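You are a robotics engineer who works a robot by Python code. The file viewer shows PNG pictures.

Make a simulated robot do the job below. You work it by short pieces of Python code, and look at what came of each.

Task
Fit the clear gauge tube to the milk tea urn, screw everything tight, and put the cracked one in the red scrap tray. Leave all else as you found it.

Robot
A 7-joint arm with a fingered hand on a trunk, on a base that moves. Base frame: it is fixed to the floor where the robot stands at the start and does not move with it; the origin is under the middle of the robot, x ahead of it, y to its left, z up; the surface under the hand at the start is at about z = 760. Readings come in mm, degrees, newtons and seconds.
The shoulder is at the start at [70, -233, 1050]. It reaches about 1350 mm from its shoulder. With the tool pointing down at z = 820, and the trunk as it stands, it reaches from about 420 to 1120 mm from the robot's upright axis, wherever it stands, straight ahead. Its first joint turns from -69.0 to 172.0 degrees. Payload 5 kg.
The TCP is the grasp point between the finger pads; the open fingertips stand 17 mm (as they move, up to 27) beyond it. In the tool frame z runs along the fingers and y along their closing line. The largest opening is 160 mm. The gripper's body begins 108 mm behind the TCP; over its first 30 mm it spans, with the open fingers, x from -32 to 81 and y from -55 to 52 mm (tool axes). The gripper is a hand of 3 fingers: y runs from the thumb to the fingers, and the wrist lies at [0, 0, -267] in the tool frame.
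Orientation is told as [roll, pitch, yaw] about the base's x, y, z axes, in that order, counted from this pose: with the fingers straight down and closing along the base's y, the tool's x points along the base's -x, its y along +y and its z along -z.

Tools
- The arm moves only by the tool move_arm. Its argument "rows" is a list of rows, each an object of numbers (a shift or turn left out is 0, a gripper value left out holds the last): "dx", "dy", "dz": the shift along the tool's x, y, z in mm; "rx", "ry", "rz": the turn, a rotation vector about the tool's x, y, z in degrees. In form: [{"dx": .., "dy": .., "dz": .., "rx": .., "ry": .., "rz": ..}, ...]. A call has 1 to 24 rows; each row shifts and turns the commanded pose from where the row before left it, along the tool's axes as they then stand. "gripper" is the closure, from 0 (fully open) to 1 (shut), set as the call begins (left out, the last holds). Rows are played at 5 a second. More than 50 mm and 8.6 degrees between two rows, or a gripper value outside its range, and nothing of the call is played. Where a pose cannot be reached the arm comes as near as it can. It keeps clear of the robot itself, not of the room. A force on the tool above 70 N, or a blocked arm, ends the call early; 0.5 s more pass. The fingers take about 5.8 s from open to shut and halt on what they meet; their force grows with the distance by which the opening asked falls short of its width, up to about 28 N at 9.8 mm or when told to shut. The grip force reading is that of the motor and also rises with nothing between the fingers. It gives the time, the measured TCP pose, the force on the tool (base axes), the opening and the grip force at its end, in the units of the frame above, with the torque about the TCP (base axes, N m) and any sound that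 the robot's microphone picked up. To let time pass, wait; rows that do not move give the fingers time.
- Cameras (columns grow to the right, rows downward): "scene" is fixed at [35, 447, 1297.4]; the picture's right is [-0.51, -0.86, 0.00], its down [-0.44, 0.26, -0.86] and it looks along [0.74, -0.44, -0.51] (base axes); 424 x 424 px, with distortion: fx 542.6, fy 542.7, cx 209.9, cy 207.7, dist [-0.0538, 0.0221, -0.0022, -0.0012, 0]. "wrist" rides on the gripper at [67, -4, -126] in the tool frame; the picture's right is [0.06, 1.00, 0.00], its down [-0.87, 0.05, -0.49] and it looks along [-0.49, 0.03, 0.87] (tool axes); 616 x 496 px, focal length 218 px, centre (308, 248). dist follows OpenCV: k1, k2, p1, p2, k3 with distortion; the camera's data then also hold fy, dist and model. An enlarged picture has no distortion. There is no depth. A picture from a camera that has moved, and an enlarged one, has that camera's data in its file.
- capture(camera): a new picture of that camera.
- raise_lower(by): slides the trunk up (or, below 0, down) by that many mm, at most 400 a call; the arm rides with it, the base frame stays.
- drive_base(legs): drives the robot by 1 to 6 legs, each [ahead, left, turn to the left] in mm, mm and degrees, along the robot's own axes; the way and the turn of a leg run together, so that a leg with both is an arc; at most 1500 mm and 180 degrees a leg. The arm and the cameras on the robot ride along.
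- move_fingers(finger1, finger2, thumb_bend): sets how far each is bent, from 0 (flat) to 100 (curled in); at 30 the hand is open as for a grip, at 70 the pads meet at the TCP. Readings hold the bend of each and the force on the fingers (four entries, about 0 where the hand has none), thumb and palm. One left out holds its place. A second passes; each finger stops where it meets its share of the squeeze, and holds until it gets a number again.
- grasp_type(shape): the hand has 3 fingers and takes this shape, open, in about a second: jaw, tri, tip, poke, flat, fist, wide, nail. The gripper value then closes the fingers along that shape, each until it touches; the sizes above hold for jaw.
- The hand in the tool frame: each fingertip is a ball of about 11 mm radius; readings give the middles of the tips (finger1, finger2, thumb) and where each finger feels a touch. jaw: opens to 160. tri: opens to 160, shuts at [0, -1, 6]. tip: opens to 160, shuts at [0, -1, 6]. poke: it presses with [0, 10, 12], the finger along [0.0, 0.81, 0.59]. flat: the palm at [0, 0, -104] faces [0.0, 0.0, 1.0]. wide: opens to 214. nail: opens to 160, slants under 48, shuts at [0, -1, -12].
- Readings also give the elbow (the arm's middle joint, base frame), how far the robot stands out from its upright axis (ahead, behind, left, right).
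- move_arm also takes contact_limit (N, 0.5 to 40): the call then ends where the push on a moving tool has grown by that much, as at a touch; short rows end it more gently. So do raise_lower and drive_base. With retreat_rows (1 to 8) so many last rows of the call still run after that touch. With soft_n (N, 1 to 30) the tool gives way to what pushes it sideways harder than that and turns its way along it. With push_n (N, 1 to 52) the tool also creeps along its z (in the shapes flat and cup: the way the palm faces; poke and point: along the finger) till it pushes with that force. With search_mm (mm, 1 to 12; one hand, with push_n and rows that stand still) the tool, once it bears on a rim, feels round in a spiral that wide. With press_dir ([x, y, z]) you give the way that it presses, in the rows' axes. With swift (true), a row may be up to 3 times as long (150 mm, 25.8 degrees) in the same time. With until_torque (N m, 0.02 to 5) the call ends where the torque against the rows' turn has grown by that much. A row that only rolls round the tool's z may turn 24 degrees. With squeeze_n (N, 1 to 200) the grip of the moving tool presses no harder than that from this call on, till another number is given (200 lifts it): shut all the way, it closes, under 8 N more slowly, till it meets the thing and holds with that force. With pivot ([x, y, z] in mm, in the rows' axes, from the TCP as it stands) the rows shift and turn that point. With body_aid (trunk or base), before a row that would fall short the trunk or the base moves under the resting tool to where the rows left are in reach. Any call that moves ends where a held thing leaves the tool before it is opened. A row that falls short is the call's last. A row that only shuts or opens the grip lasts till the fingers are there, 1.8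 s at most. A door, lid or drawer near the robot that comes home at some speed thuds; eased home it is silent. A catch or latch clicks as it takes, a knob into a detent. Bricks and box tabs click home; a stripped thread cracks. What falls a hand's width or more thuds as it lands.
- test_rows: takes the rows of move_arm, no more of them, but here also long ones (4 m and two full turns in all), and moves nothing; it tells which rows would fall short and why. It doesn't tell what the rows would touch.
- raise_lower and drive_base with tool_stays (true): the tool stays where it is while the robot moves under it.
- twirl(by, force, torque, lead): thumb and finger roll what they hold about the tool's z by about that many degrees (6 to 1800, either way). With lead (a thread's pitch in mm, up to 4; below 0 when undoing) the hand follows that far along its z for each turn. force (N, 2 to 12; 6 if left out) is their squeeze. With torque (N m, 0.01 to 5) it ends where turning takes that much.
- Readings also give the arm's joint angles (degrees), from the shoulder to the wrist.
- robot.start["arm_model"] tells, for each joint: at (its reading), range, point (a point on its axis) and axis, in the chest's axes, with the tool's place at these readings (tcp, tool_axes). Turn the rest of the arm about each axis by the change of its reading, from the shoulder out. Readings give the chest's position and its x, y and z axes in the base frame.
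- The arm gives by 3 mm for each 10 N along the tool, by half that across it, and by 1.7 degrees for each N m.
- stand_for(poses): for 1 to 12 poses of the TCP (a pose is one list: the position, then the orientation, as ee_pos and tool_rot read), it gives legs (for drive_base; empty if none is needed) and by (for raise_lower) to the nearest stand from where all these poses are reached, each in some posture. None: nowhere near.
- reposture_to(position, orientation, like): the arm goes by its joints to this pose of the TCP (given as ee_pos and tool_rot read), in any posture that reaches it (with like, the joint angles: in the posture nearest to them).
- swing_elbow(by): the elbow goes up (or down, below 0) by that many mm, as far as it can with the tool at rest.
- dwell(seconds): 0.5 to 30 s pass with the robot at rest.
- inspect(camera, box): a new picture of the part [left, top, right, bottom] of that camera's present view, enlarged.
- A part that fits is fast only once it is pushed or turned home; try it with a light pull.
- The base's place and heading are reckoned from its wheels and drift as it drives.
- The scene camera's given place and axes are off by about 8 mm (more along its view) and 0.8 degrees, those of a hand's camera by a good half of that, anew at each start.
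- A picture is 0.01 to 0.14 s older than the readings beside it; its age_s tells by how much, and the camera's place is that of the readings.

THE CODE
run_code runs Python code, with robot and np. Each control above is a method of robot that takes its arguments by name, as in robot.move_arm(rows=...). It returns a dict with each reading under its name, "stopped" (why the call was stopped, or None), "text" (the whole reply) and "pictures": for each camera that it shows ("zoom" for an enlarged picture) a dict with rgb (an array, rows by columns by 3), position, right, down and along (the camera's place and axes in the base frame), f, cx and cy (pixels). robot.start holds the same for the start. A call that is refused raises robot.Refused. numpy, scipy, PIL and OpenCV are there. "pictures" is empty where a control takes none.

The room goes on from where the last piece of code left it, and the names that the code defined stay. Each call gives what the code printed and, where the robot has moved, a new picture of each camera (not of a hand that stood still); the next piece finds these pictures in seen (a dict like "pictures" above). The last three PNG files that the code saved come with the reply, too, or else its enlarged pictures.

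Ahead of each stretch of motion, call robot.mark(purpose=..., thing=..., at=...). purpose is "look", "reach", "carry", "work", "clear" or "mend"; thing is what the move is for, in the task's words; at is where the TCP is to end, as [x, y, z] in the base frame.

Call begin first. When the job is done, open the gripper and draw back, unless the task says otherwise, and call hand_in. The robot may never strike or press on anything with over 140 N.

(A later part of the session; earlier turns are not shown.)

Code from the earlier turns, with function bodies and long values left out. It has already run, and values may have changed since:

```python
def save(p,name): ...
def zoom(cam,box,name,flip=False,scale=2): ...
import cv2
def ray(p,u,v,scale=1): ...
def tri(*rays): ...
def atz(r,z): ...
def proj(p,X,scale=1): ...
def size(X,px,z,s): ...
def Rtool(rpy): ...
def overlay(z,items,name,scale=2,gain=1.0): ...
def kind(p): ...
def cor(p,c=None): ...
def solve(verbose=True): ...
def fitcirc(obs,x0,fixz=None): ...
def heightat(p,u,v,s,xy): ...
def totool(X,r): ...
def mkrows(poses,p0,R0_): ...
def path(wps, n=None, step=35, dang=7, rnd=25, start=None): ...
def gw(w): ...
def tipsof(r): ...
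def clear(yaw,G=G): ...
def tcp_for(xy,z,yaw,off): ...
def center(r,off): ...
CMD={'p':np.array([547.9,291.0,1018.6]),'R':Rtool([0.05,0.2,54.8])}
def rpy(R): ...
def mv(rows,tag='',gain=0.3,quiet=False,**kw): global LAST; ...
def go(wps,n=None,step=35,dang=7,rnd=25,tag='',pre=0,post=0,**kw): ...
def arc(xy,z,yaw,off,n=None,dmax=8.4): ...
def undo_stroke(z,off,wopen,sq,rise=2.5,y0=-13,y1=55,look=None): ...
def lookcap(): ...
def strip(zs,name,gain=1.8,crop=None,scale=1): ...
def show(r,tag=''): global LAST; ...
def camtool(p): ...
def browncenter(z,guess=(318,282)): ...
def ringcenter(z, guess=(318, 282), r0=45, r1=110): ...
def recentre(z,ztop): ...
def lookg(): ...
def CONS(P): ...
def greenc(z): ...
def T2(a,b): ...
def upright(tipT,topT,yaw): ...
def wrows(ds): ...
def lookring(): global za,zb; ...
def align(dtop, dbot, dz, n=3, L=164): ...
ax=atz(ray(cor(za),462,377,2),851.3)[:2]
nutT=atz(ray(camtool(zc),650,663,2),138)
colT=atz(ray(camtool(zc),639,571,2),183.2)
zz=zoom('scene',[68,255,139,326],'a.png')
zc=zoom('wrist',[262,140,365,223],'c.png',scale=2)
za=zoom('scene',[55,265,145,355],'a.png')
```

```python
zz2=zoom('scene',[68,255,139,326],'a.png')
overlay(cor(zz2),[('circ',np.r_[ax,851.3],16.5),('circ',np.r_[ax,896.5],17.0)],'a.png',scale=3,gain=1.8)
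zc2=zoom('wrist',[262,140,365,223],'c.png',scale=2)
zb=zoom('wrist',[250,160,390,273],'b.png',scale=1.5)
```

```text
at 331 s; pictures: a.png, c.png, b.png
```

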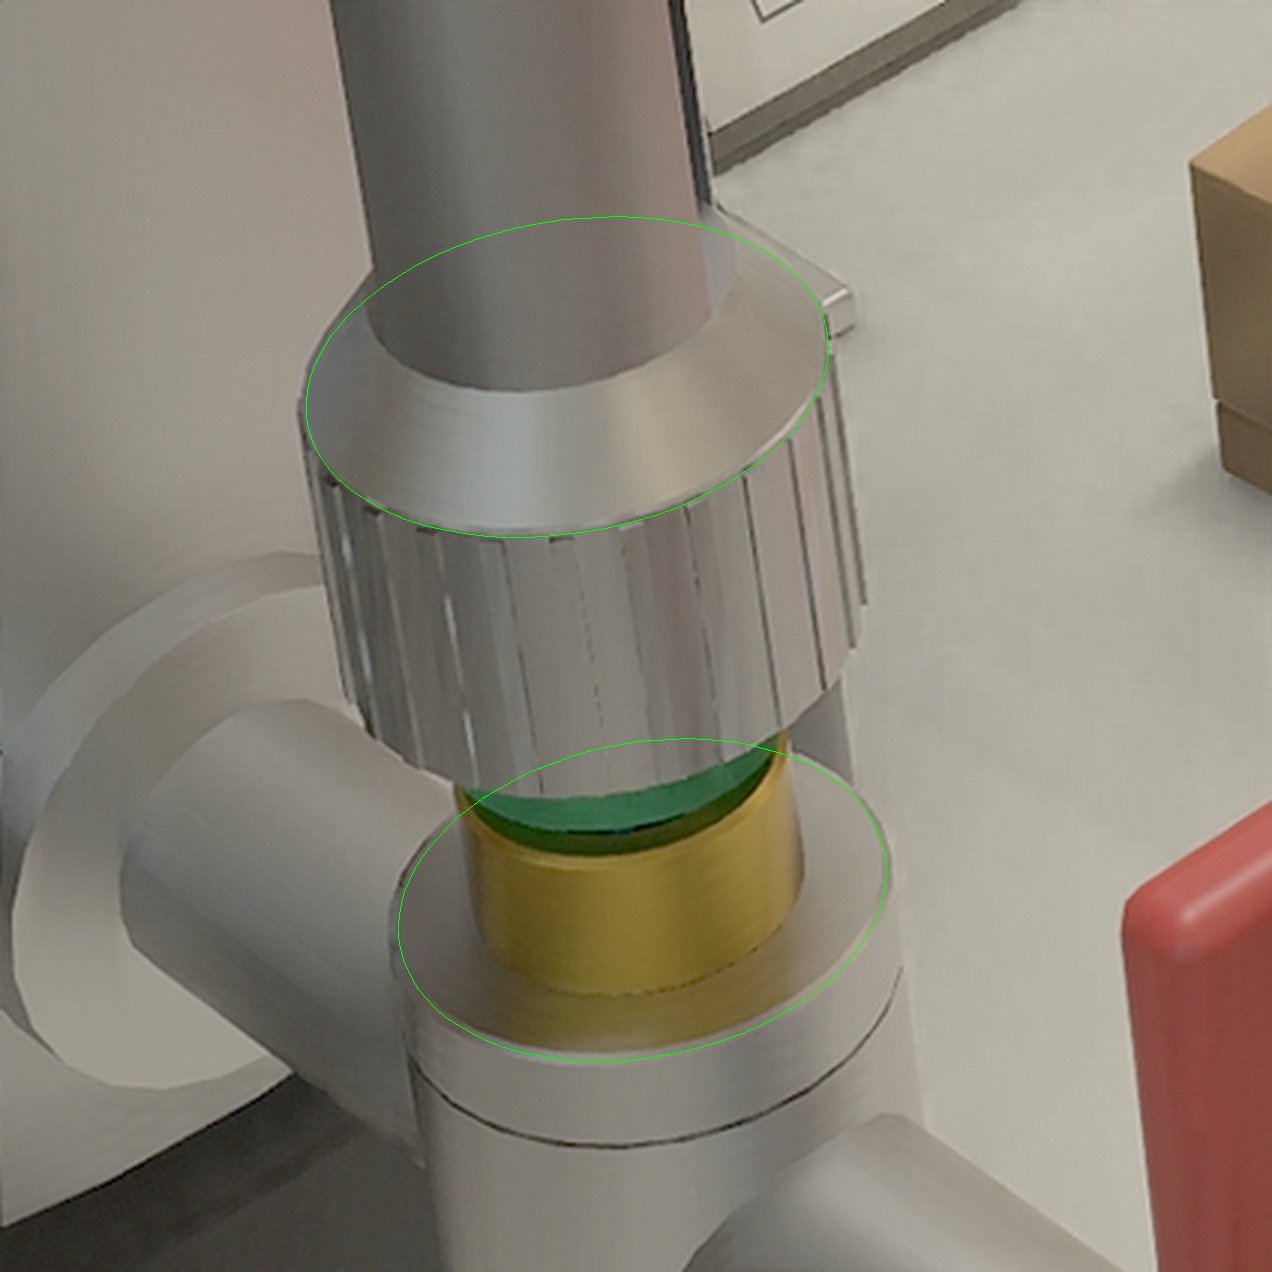

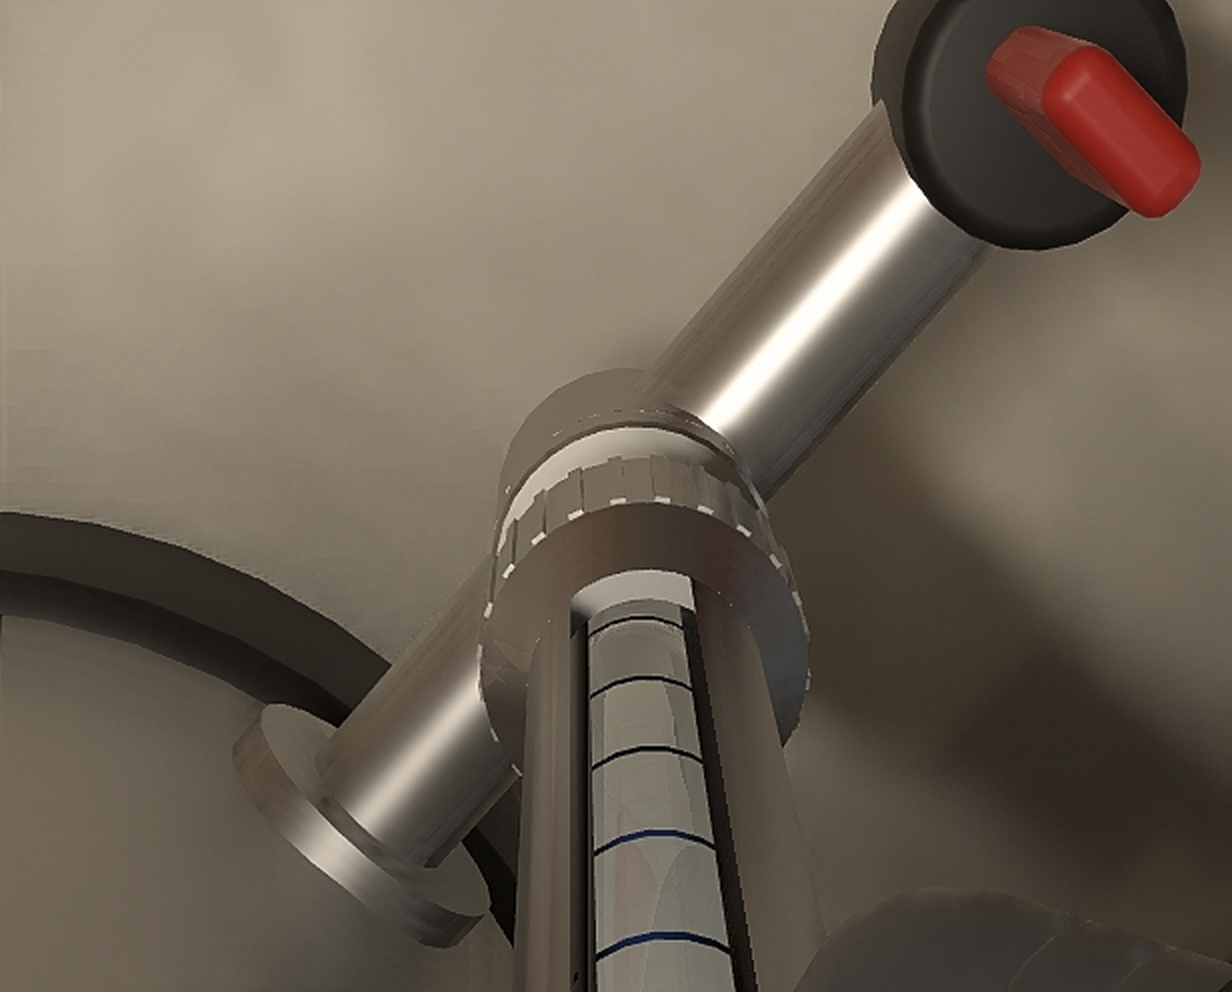

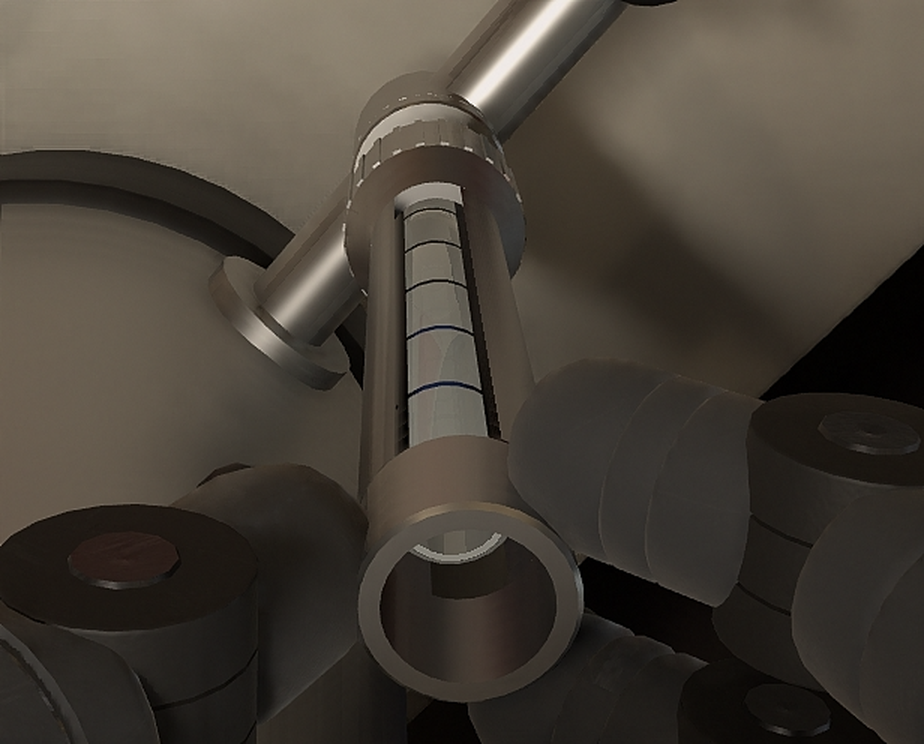

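```python
r=mv(wrows([[0.1,-0.1,1.0],[0.45,-0.35,0.2]]),gain=0)
zz3=zoom('scene',[68,255,139,326],'a.png')
overlay(cor(zz3),[('circ',np.r_[ax,851.3],16.5),('circ',np.r_[ax,897.5],17.0)],'a.png',scale=3,gain=1.8)
strip([zz,zz2,zz3],'b.png',crop=(140,235,275,305),scale=4,gain=2)
zc3=zoom('wrist',[262,140,365,223],'c.png',scale=2)
strip([zc,zc2,zc3],'c.png',crop=(230,180,420,400),scale=3,gain=1.2)
```

```text
err[-1.3  2.1  0.2] t 331.4 pos [552.1, 291.8, 1034.7] rot [0.0, 0.8, 54.8] F [-0.4, -1.0, -0.4] M [-0.01, -0.03, -0.02] w 13.9 ff [8.1, 6.3, 12.3, 0.1] stop None
at 331 s; pictures: scene, wrist, a.png, b.png, c.png
```

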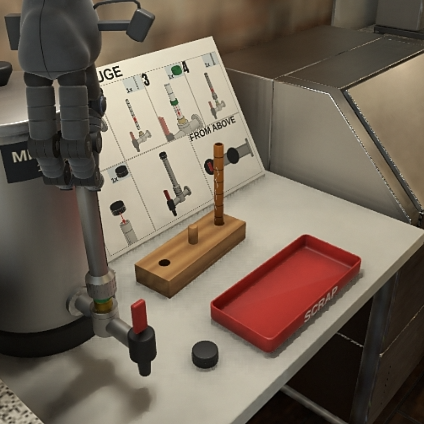

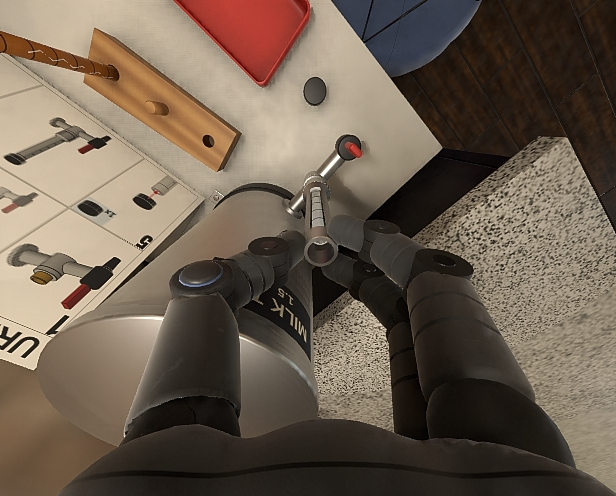

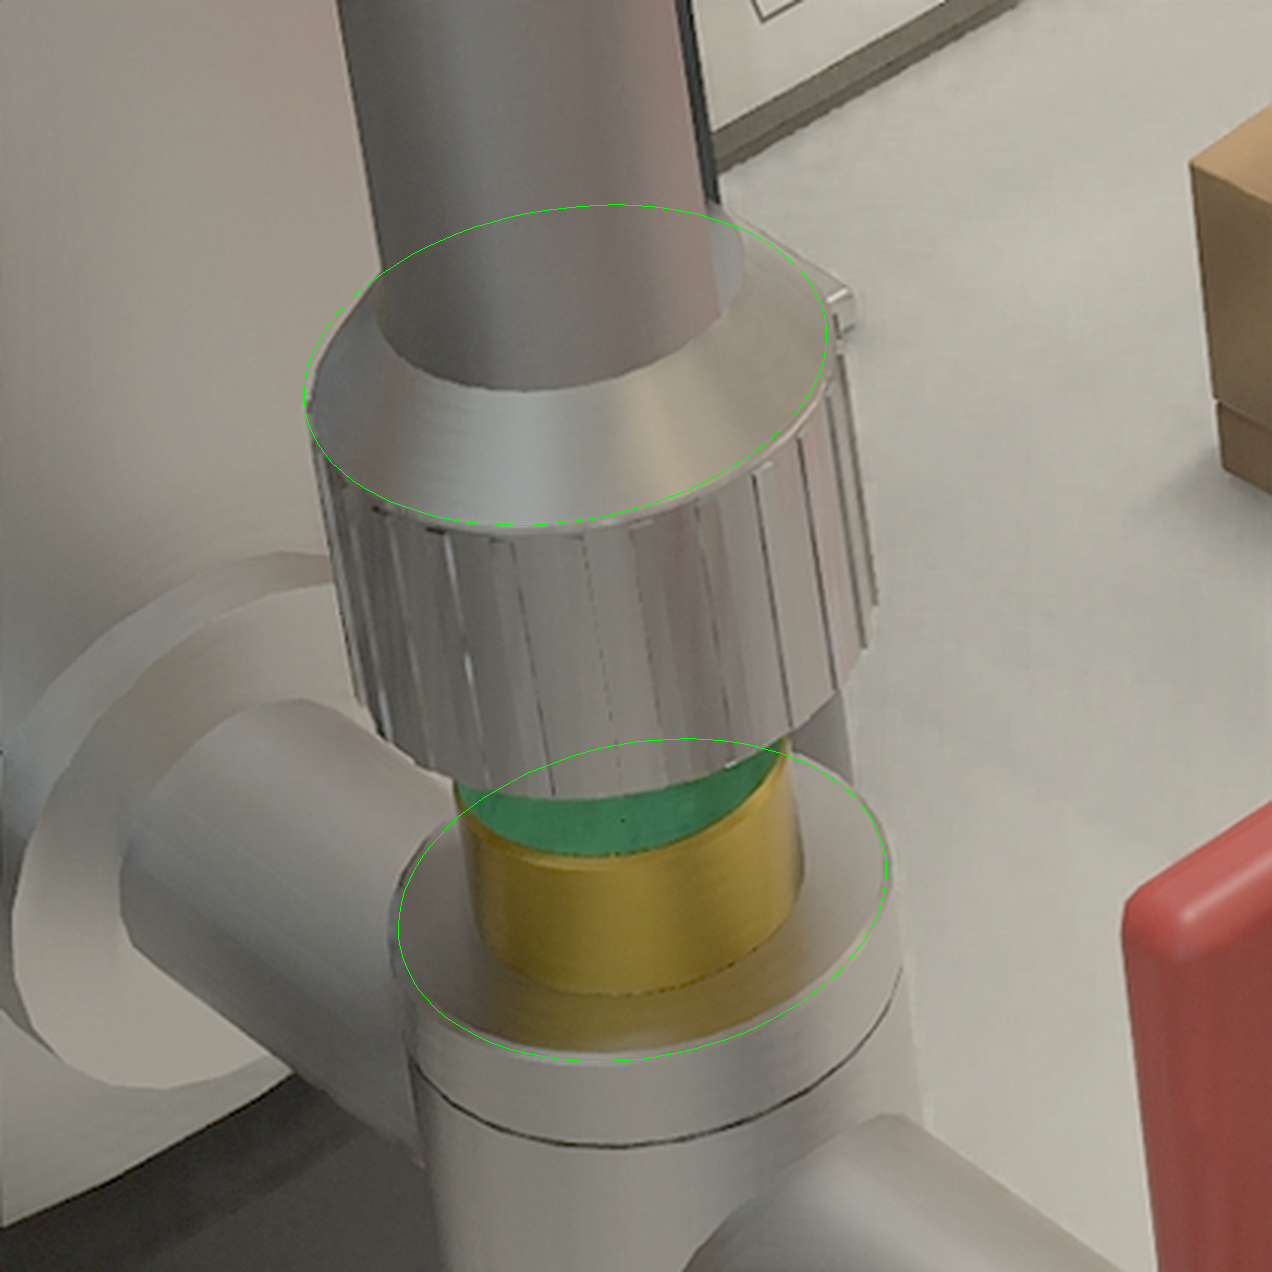

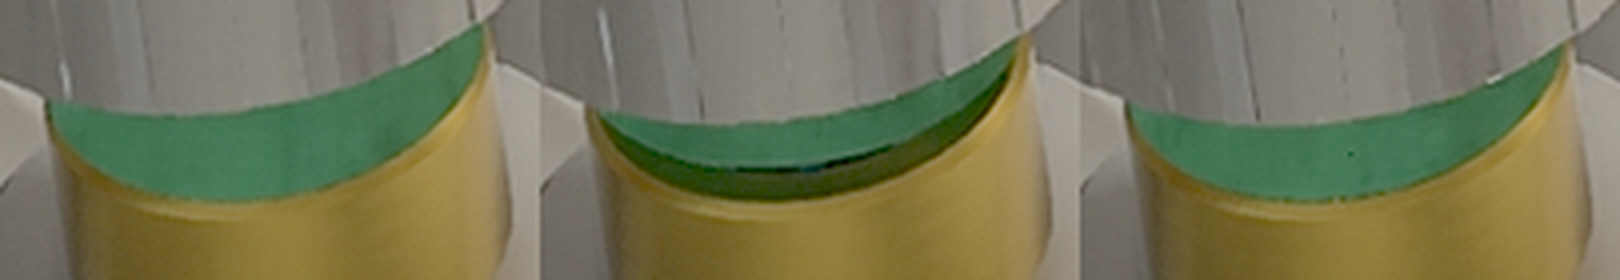

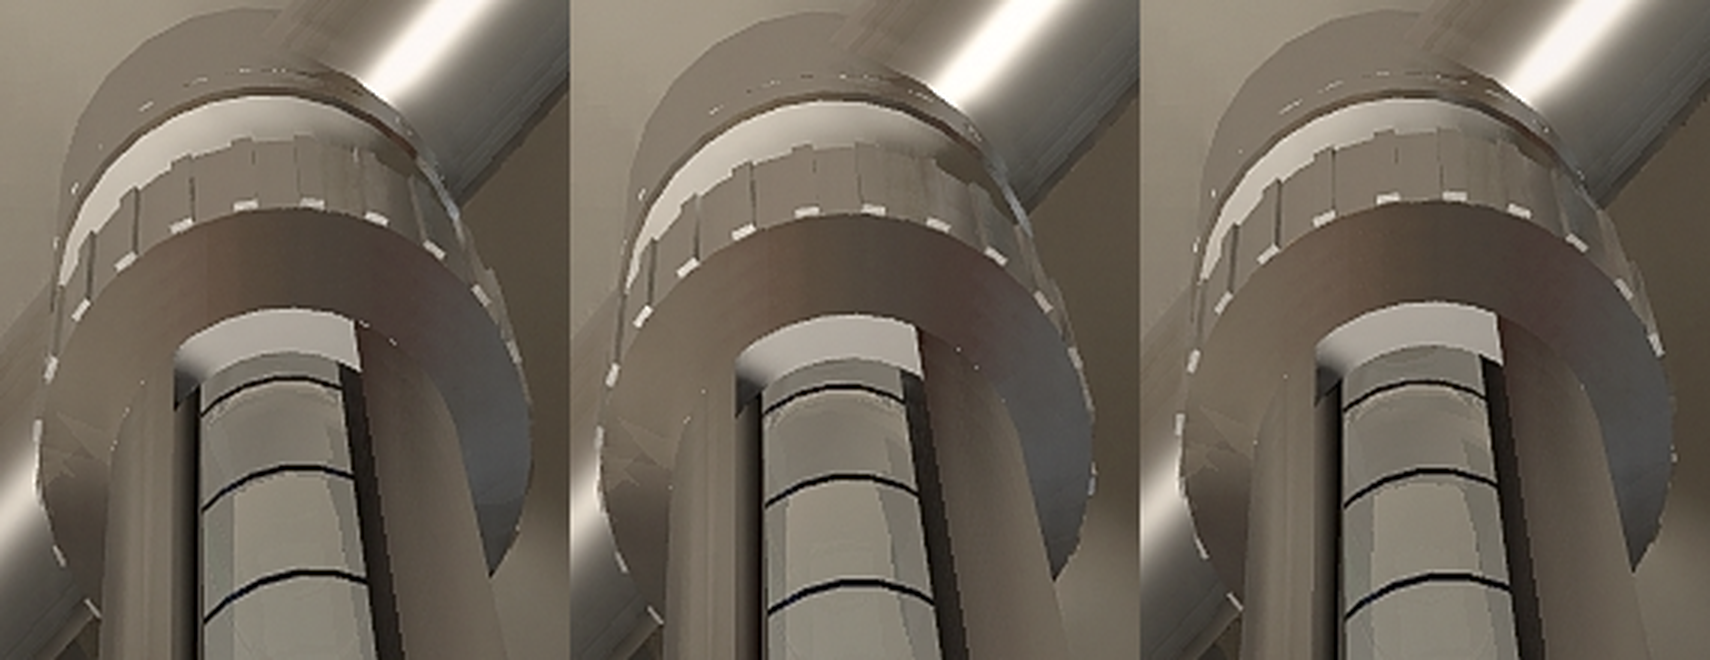

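```python
def shift(z0,z1,box):
    a=cv2.cvtColor(z0['rgb'],cv2.COLOR_RGB2GRAY).astype(np.float32); b=cv2.cvtColor(z1['rgb'],cv2.COLOR_RGB2GRAY).astype(np.float32)
    l,t,r_,b_=box; m=14
    S=cv2.matchTemplate(b[t-m:b_+m,l-m:r_+m],a[t:b_,l:r_],cv2.TM_CCOEFF_NORMED); j,i=np.unravel_index(S.argmax(),S.shape)
    f=lambda u,v,w:0.5*(u-w)/(u-2*v+w)
    return np.array([i-m+f(S[j,i-1],S[j,i],S[j,i+1]),j-m+f(S[j-1,i],S[j,i],S[j+1,i])])
def rel(zw_,zs_):
    A=shift(zc,zw_,(250,170,400,222)); Bn=shift(zc,zw_,(250,240,400,300)); Sx=shift(zz,zs_,(100,140,280,250))
    print('collar',A.round(2),'nut',Bn.round(2),'-> nut toward +tool y',round(Bn[0]/4.75*1.16-A[0]/4.1,2),' scene right',round((Sx[0]-0.14*Sx[1])/5.1,2),'scene down px',Sx[1].round(1))
rel(zc2,zz2);rel(zc3,zz3)
sh=0.65*np.array([0.51,0.86,0])+0.55*np.array([0.82,-0.57,0])
r=mv(wrows([sh/2+[0,0,0.2],sh/2]),gain=0)
def lookn():
    global zz4,zc4
    zz4=zoom('scene',[68,255,139,326],'a.png'); zc4=robot.inspect(camera='wrist',box=[262,140,365,223])['pictures']['zoom']; rel(zc4,zz4)
lookn()
```

```text
collar [-0.52  1.69] nut [-2.65  2.12] -> nut toward +tool y -0.52  scene right 0.3 scene down px 2.6
collar [0.25 0.87] nut [ 0.88 -2.23] -> nut toward +tool y 0.15  scene right 0.95 scene down px 2.2
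 err[-0.7  0.7  0.1] t 331.9 pos [553.4, 290.9, 1034.5] rot [0.0, 0.8, 54.8] F [-0.4, 0.5, -1.5] M [0.01, -0.04, 0.03] w 13.9 ff [8.2, 6.3, 12.3, 0.1] stop None
collar [ 0.58 -0.93] nut [ 1.09 -0.89] -> nut toward +tool y 0.13  scene right 0.42 scene down px -0.9
at 332 s; pictures: scene, wrist, a.png
```

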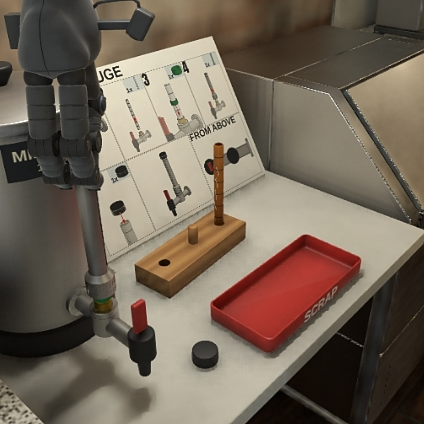

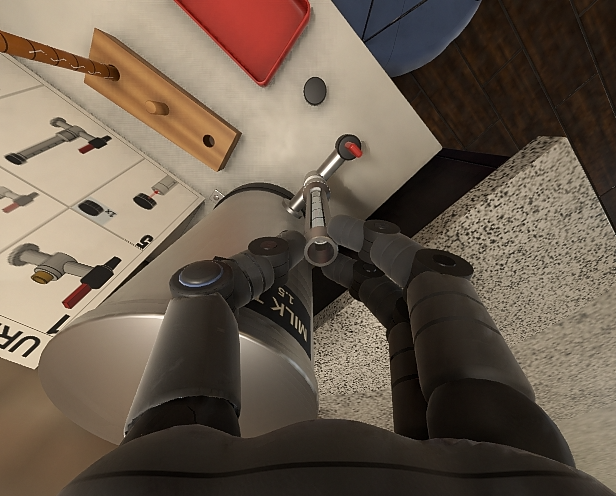

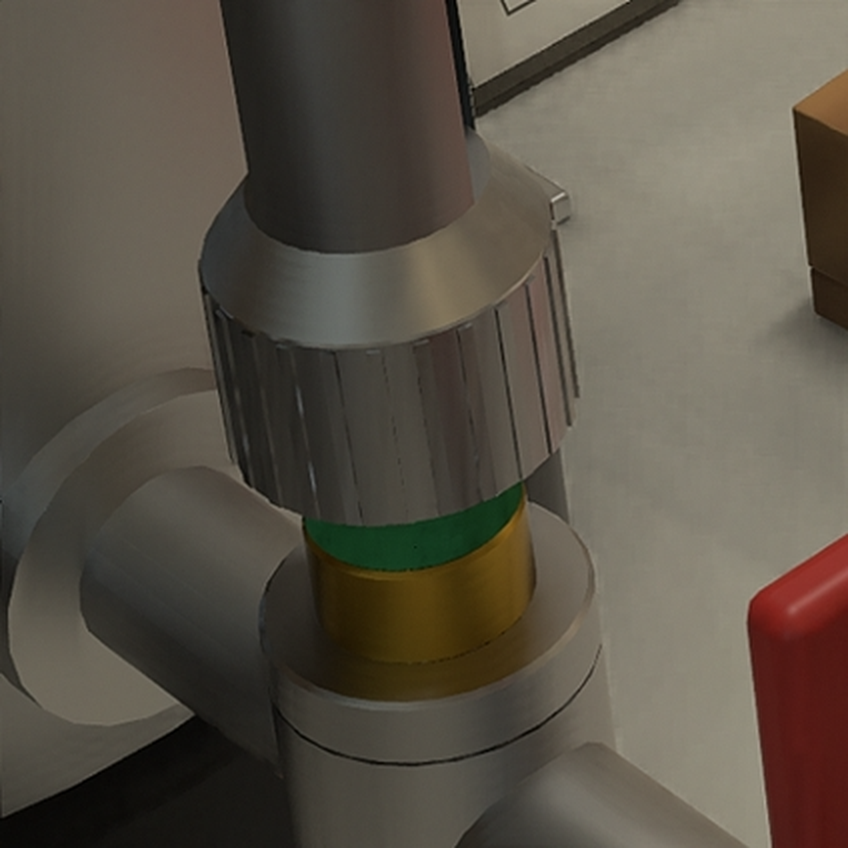

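```python
sh=0.25*np.array([0.51,0.86,0])+0.9*np.array([0.82,-0.57,0])
r=mv(wrows([sh])+[{}],gain=0)
lookn()
```

```text
err[-0.5  1.2 -0.3] t 332.4 pos [554.5, 291.1, 1034.3] rot [0.0, 0.8, 54.8] F [-0.4, 0.9, -0.8] M [0.0, 0.02, 0.02] w 13.9 ff [8.2, 6.3, 12.2, 0.0] stop None
collar [ 5.37 -1.23] nut [ 2.45 -0.9 ] -> nut toward +tool y -0.71  scene right 0.49 scene down px -2.7
at 332 s; pictures: scene, wrist, a.png
```

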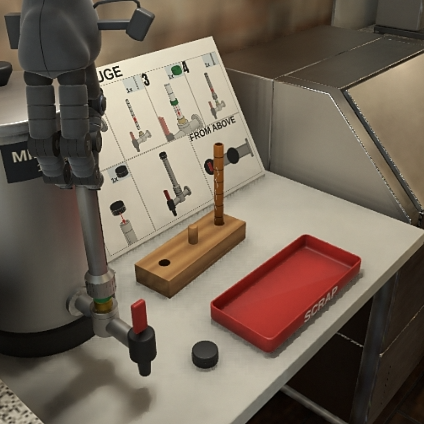

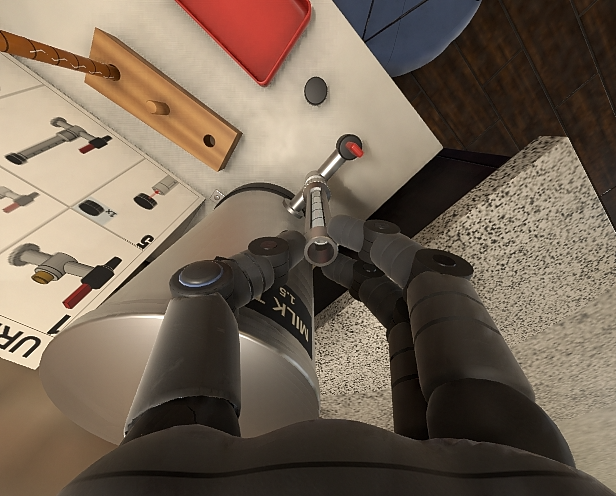

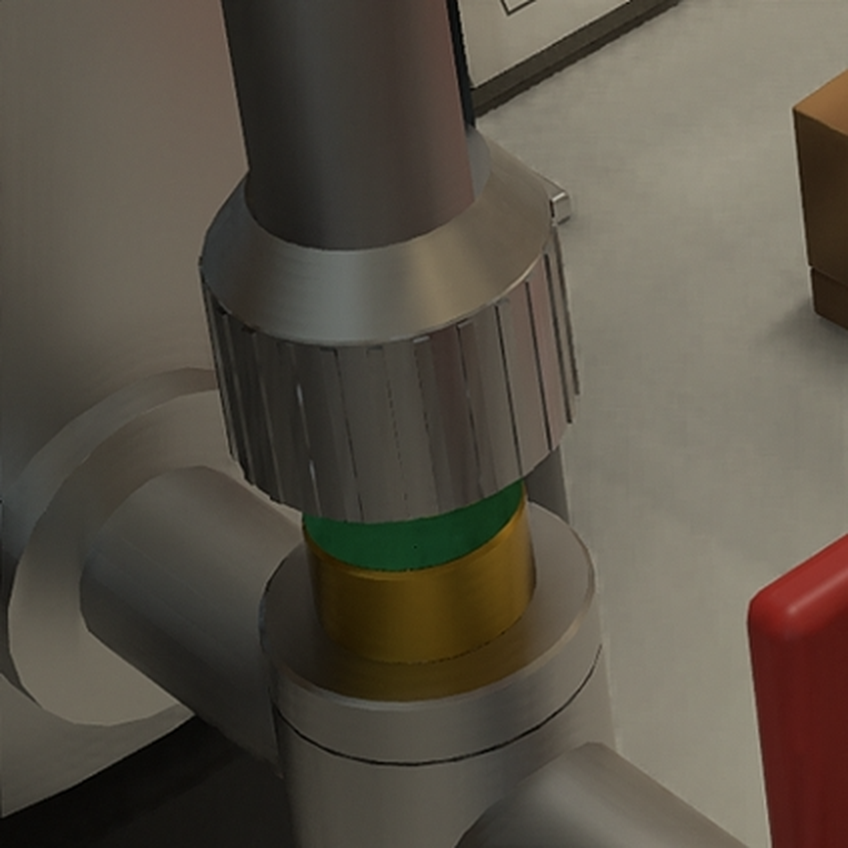

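```python
r=mv(wrows([[0.1,0.2,-0.5]]+[[0,0,-1.0]]*4+[[0,0,-2]]*9),contact_limit=4)
za=zoom('scene',[55,265,145,355],'b.png')
try: lookn()
except Exception as e: print(e)
```

```text
err[ 0.5  1.5 11. ] t 335.2 pos [555.6, 291.5, 1023.6] rot [0.0, 0.8, 54.7] F [-0.2, -0.2, 0.8] M [0.01, 0.01, -0.02] w 13.9 ff [8.3, 6.6, 12.8, 0.0] stop stopped in row 11: the force on the tool changed by as much as was asked; the commanded pose now lies on the row's line, as far along as the tool got
      {'stopped in row 11': "the force on the tool changed by as much as was asked; the commanded pose now lies on the row's line, as far along as the tool got"}
index 29 is out of bounds for axis 0 with size 29
at 335 s; pictures: scene, wrist, b.png, a.png
```

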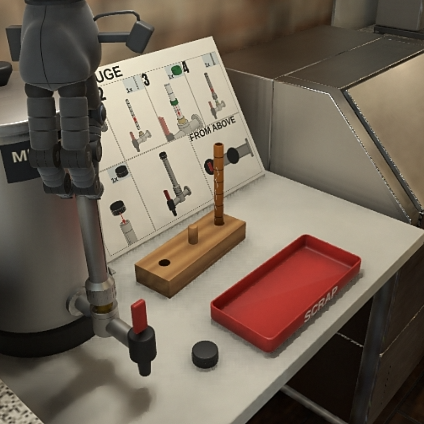

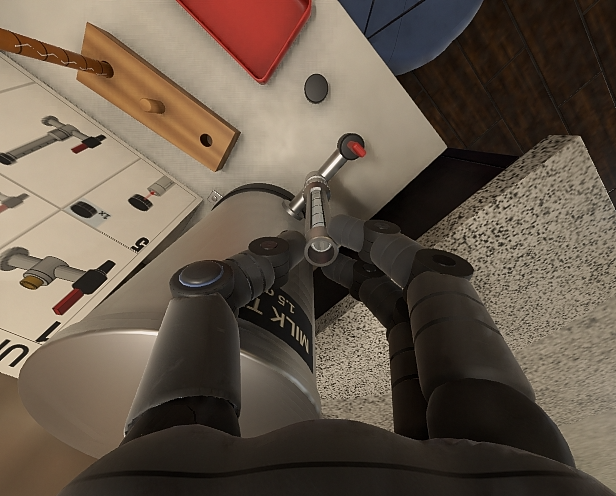

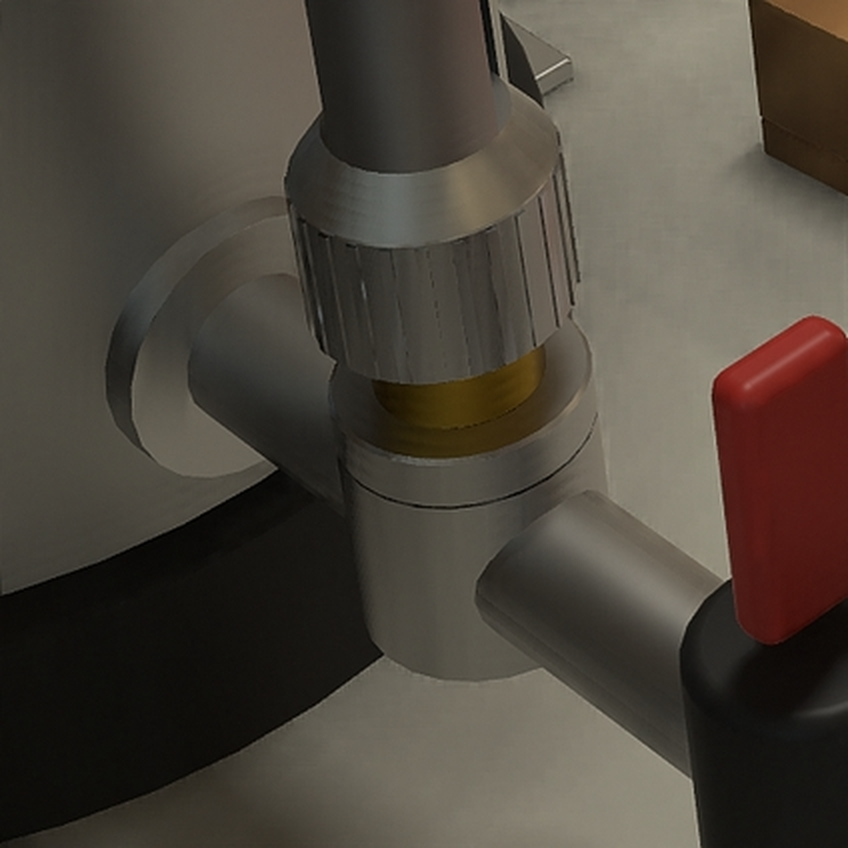

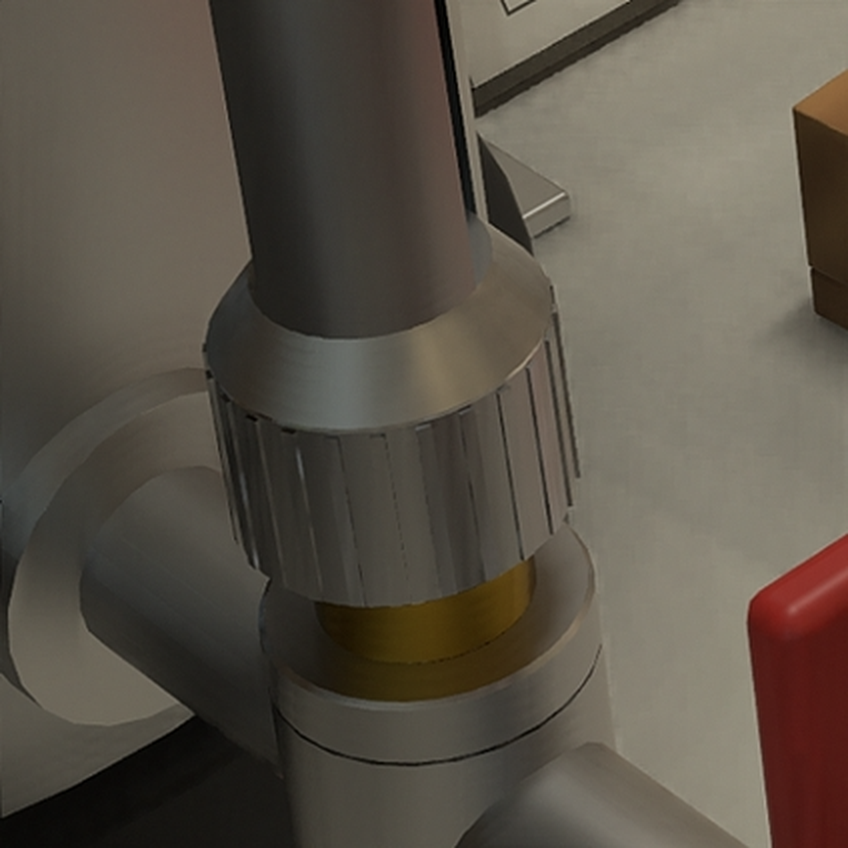

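```python
overlay(cor(zz4),[('circ',np.r_[ax,851.3],16.5),('circ',np.r_[ax,886.5],17.0)],'a.png',scale=3,gain=1.8)
zc5=zoom('wrist',[262,140,365,223],'c.png',scale=2)
zb=zoom('wrist',[250,160,390,273],'b.png',scale=1.5)
```

```text
at 335 s; pictures: a.png, c.png, b.png
```

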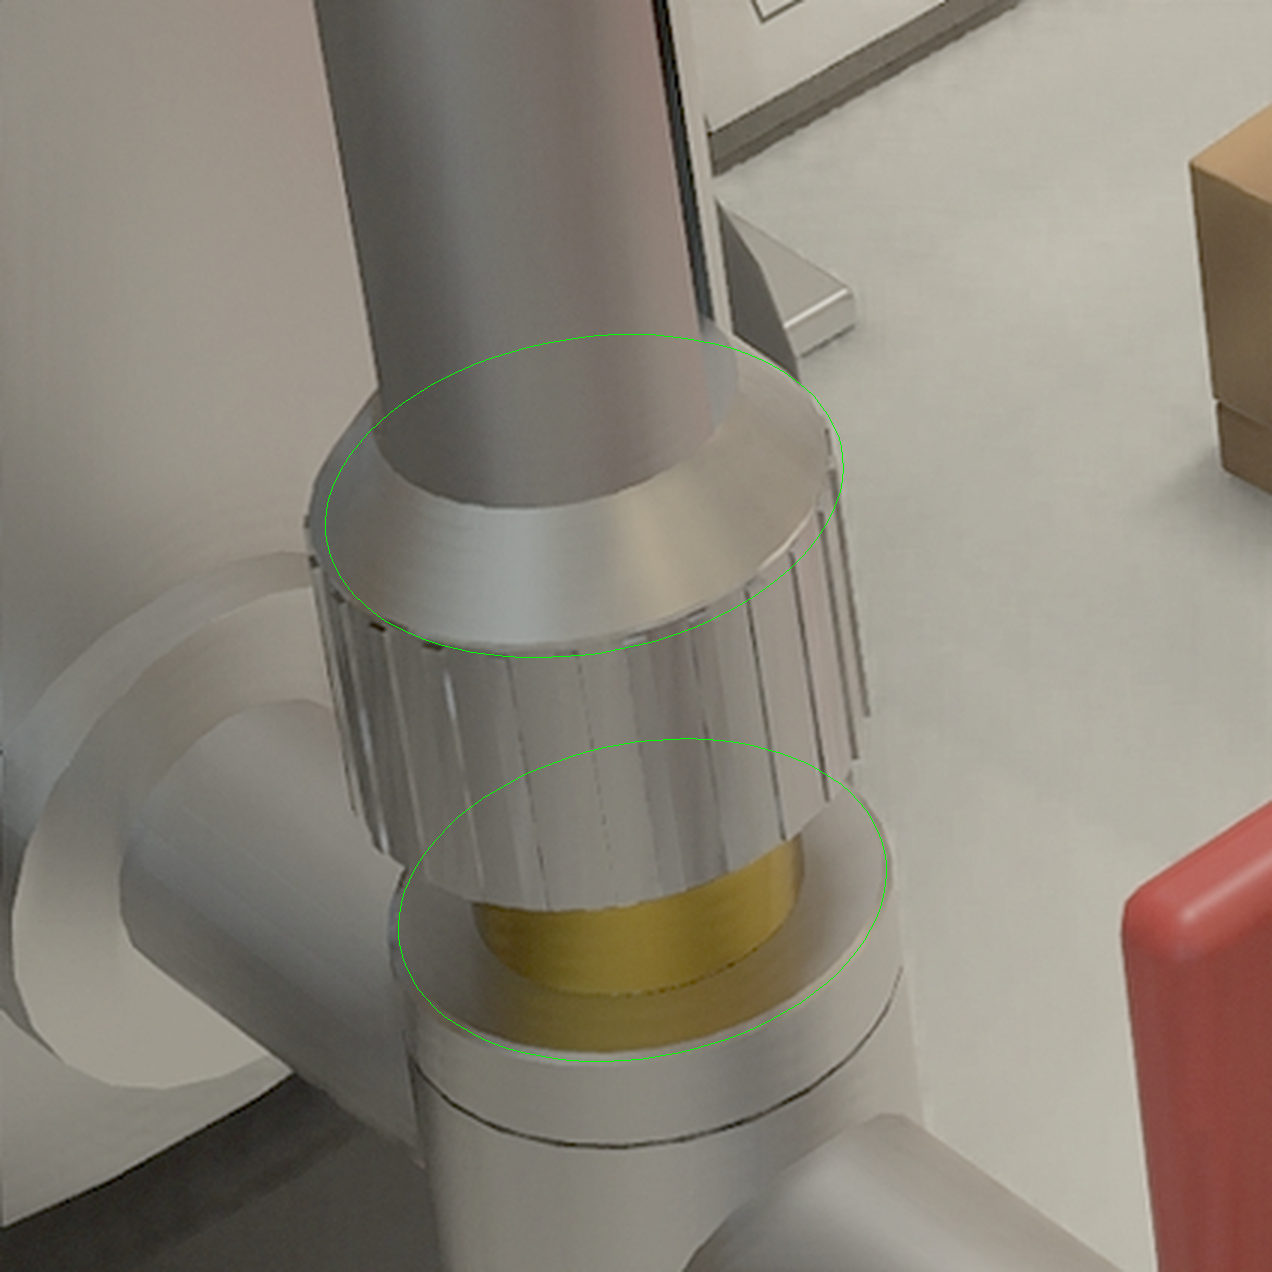

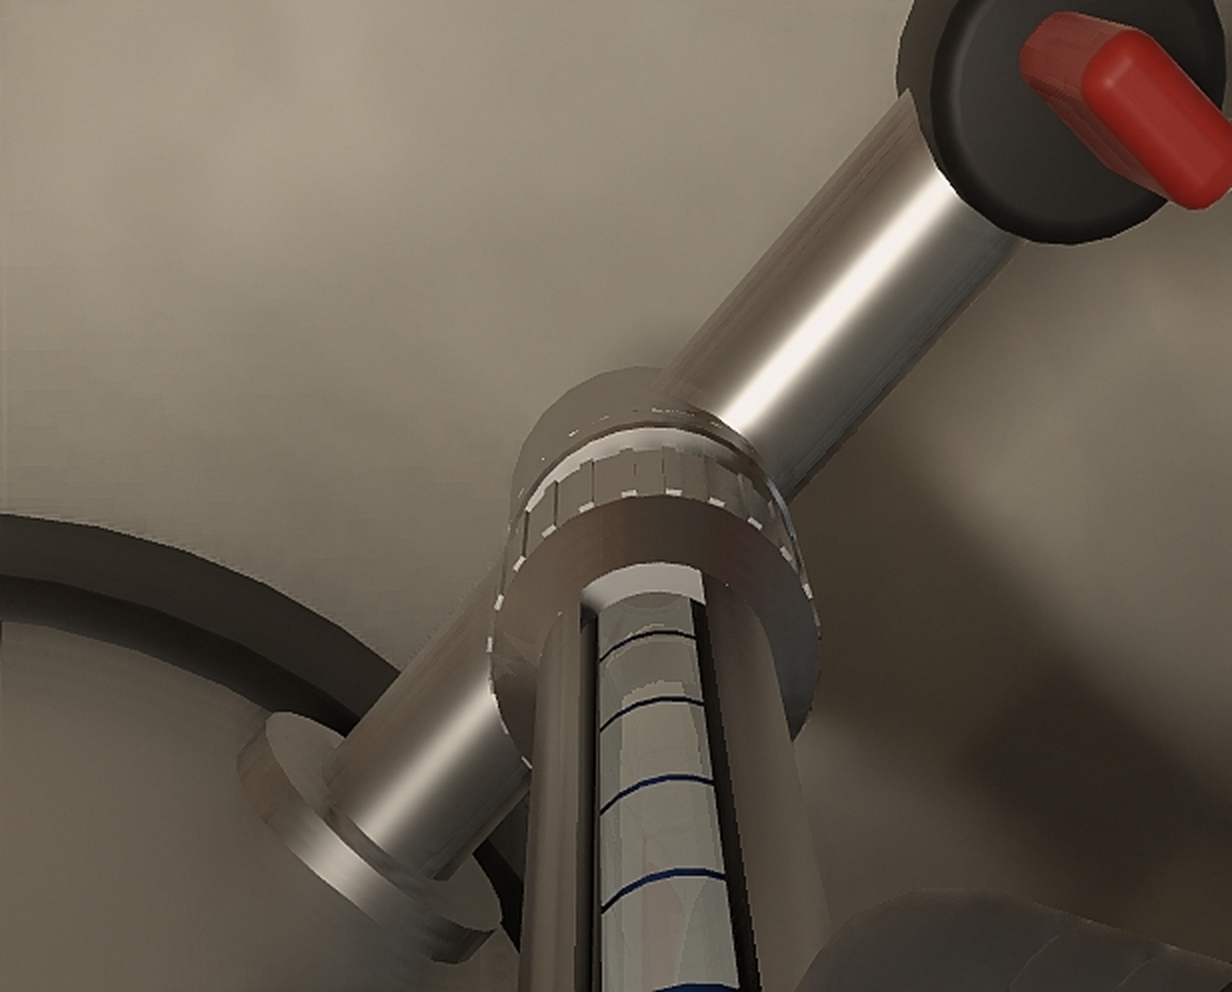

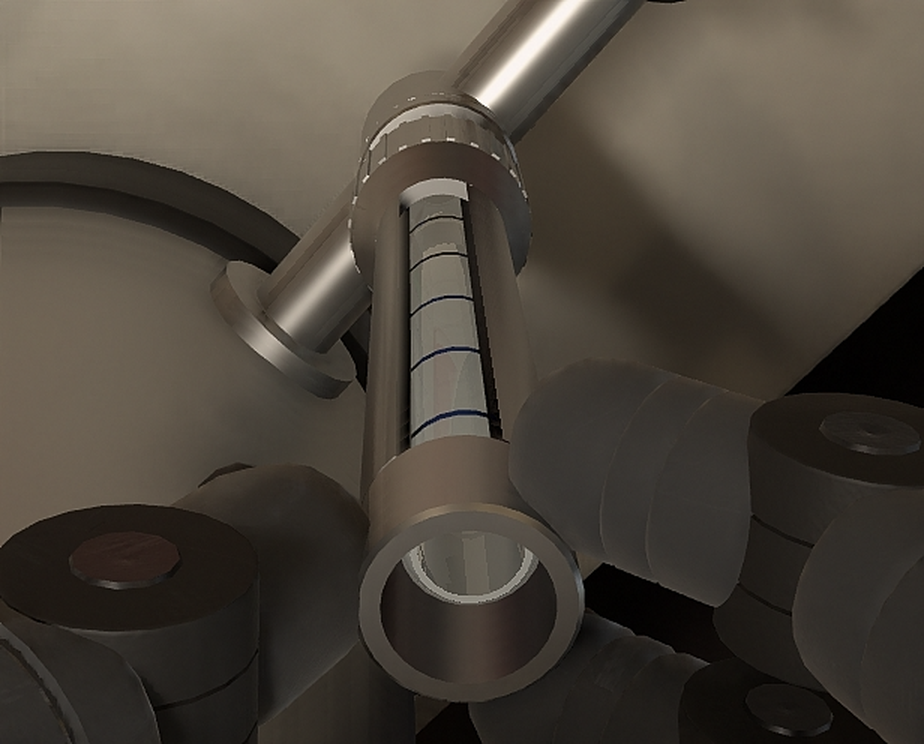

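```python
zz5=zz4
tx,ty=Rtool([0,0,55])[:2,0],Rtool([0,0,55])[:2,1]
r=mv(wrows([[0,0,1.0]])+align(3.0*tx+2.0*ty,0.3*tx+0.5*ty,0.5,n=3),pivot=[1.2,4.2,-3.3],gain=0.3)
def look5():
    global zz6,zc6
    zz6=zoom('scene',[68,255,139,326],'a.png'); zc6=zoom('wrist',[262,140,365,223],'c.png',scale=2)
    A=shift(zc5,zc6,(250,170,400,218)); Bn=shift(zc5,zc6,(250,240,400,300)); Sx=shift(zz5,zz6,(105,180,280,290))
    ey=-0.9+Bn[0]/4.75*1.16-A[0]/4.2; ex=-1.0+(Sx[0]-0.14*Sx[1])/5.1
    print('collar',A.round(2),'nut',Bn.round(2),'nut off: tool y',round(ey,2),' scene right',round(ex,2),'down px',Sx[1].round(1)); return ex,ey
ex,ey=look5()
```

```text
err[-1.5 -0.7  0.6] t 336.4 pos [550.9, 289.6, 1024.9] rot [-0.8, -0.5, 54.6] F [0.4, 0.5, -2.0] M [-0.03, 0.0, 0.02] w 13.9 ff [8.5, 6.5, 12.5, 0.1] stop None
collar [ 4.38 -2.67] nut [-0.17 -3.09] nut off: tool y -1.99  scene right 0.06 down px -3.8
at 336 s; pictures: scene, wrist, a.png, c.png
```

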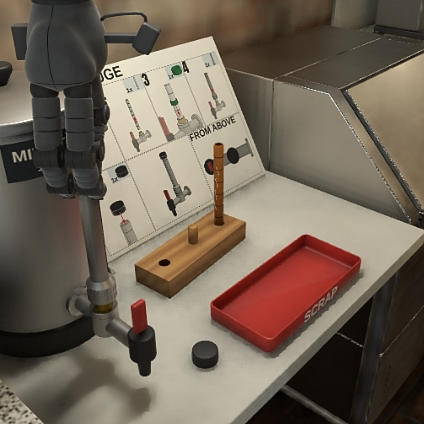

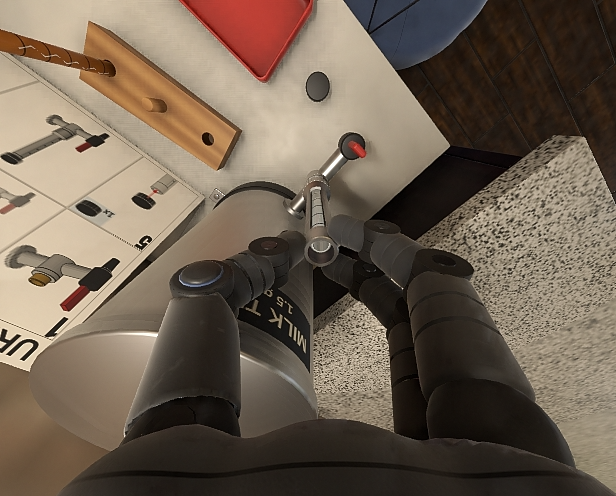

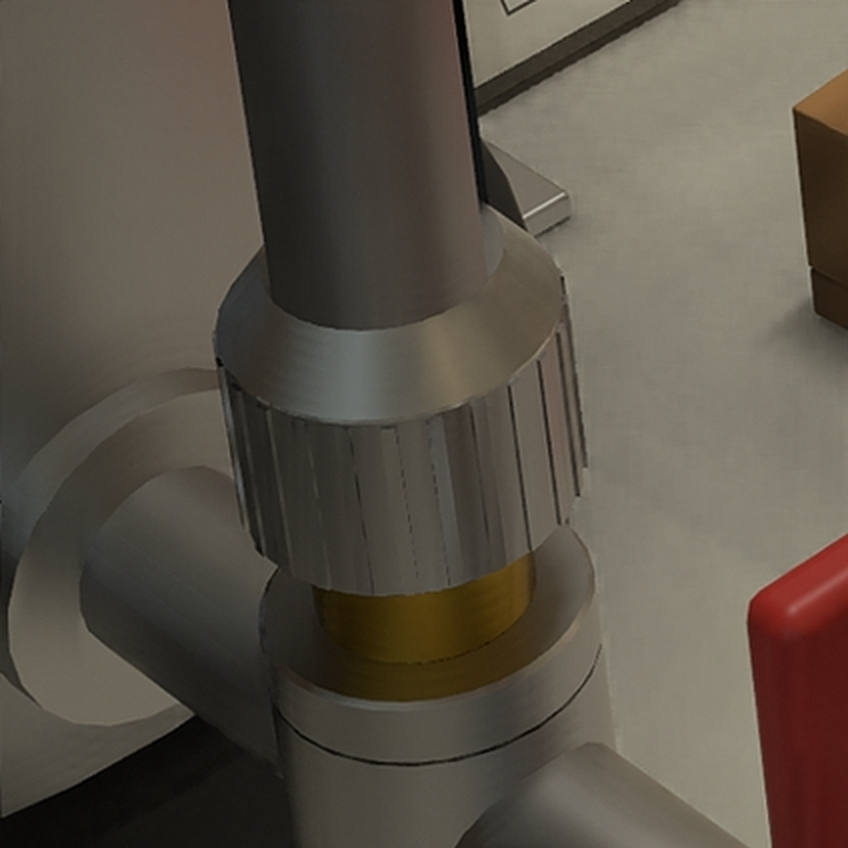

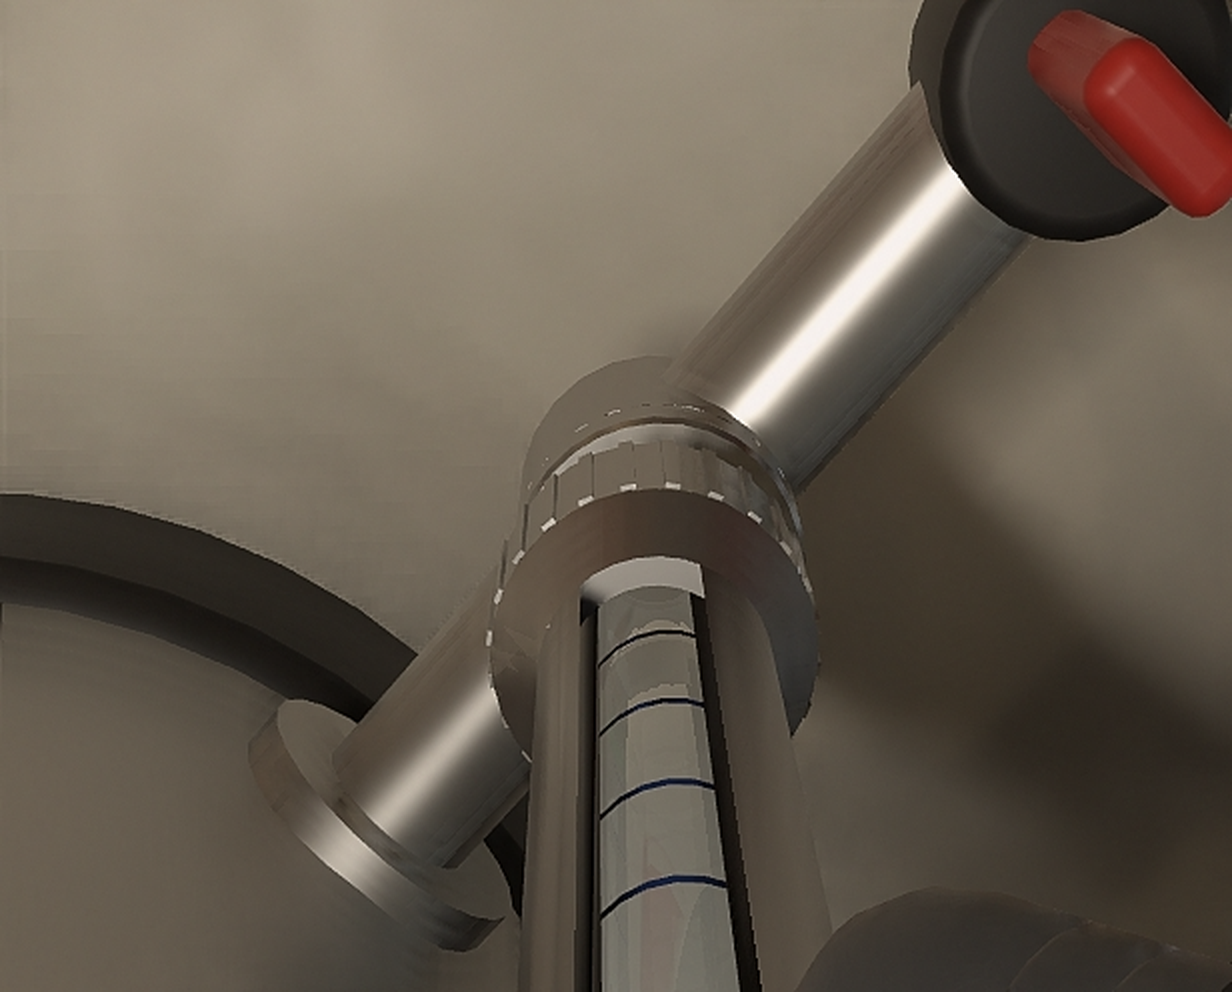

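```python
r=mv(align(0.3*ty,1.8*ty,0.2,n=2),pivot=[1.2,4.2,-3.3],gain=0.3)
ex,ey=look5()
```

```text
err[-1.1 -0.7  1.1] t 336.8 pos [550.5, 289.5, 1026.0] rot [-0.3, -0.5, 54.6] F [0.0, 0.1, -1.2] M [0.02, -0.02, 0.03] w 13.9 ff [8.3, 6.4, 12.7, 0.0] stop None
collar [-5.96  1.01] nut [-1.11 -2.08] nut off: tool y 0.25  scene right 0.14 down px 2.0
at 337 s; pictures: scene, wrist, a.png, c.png
```

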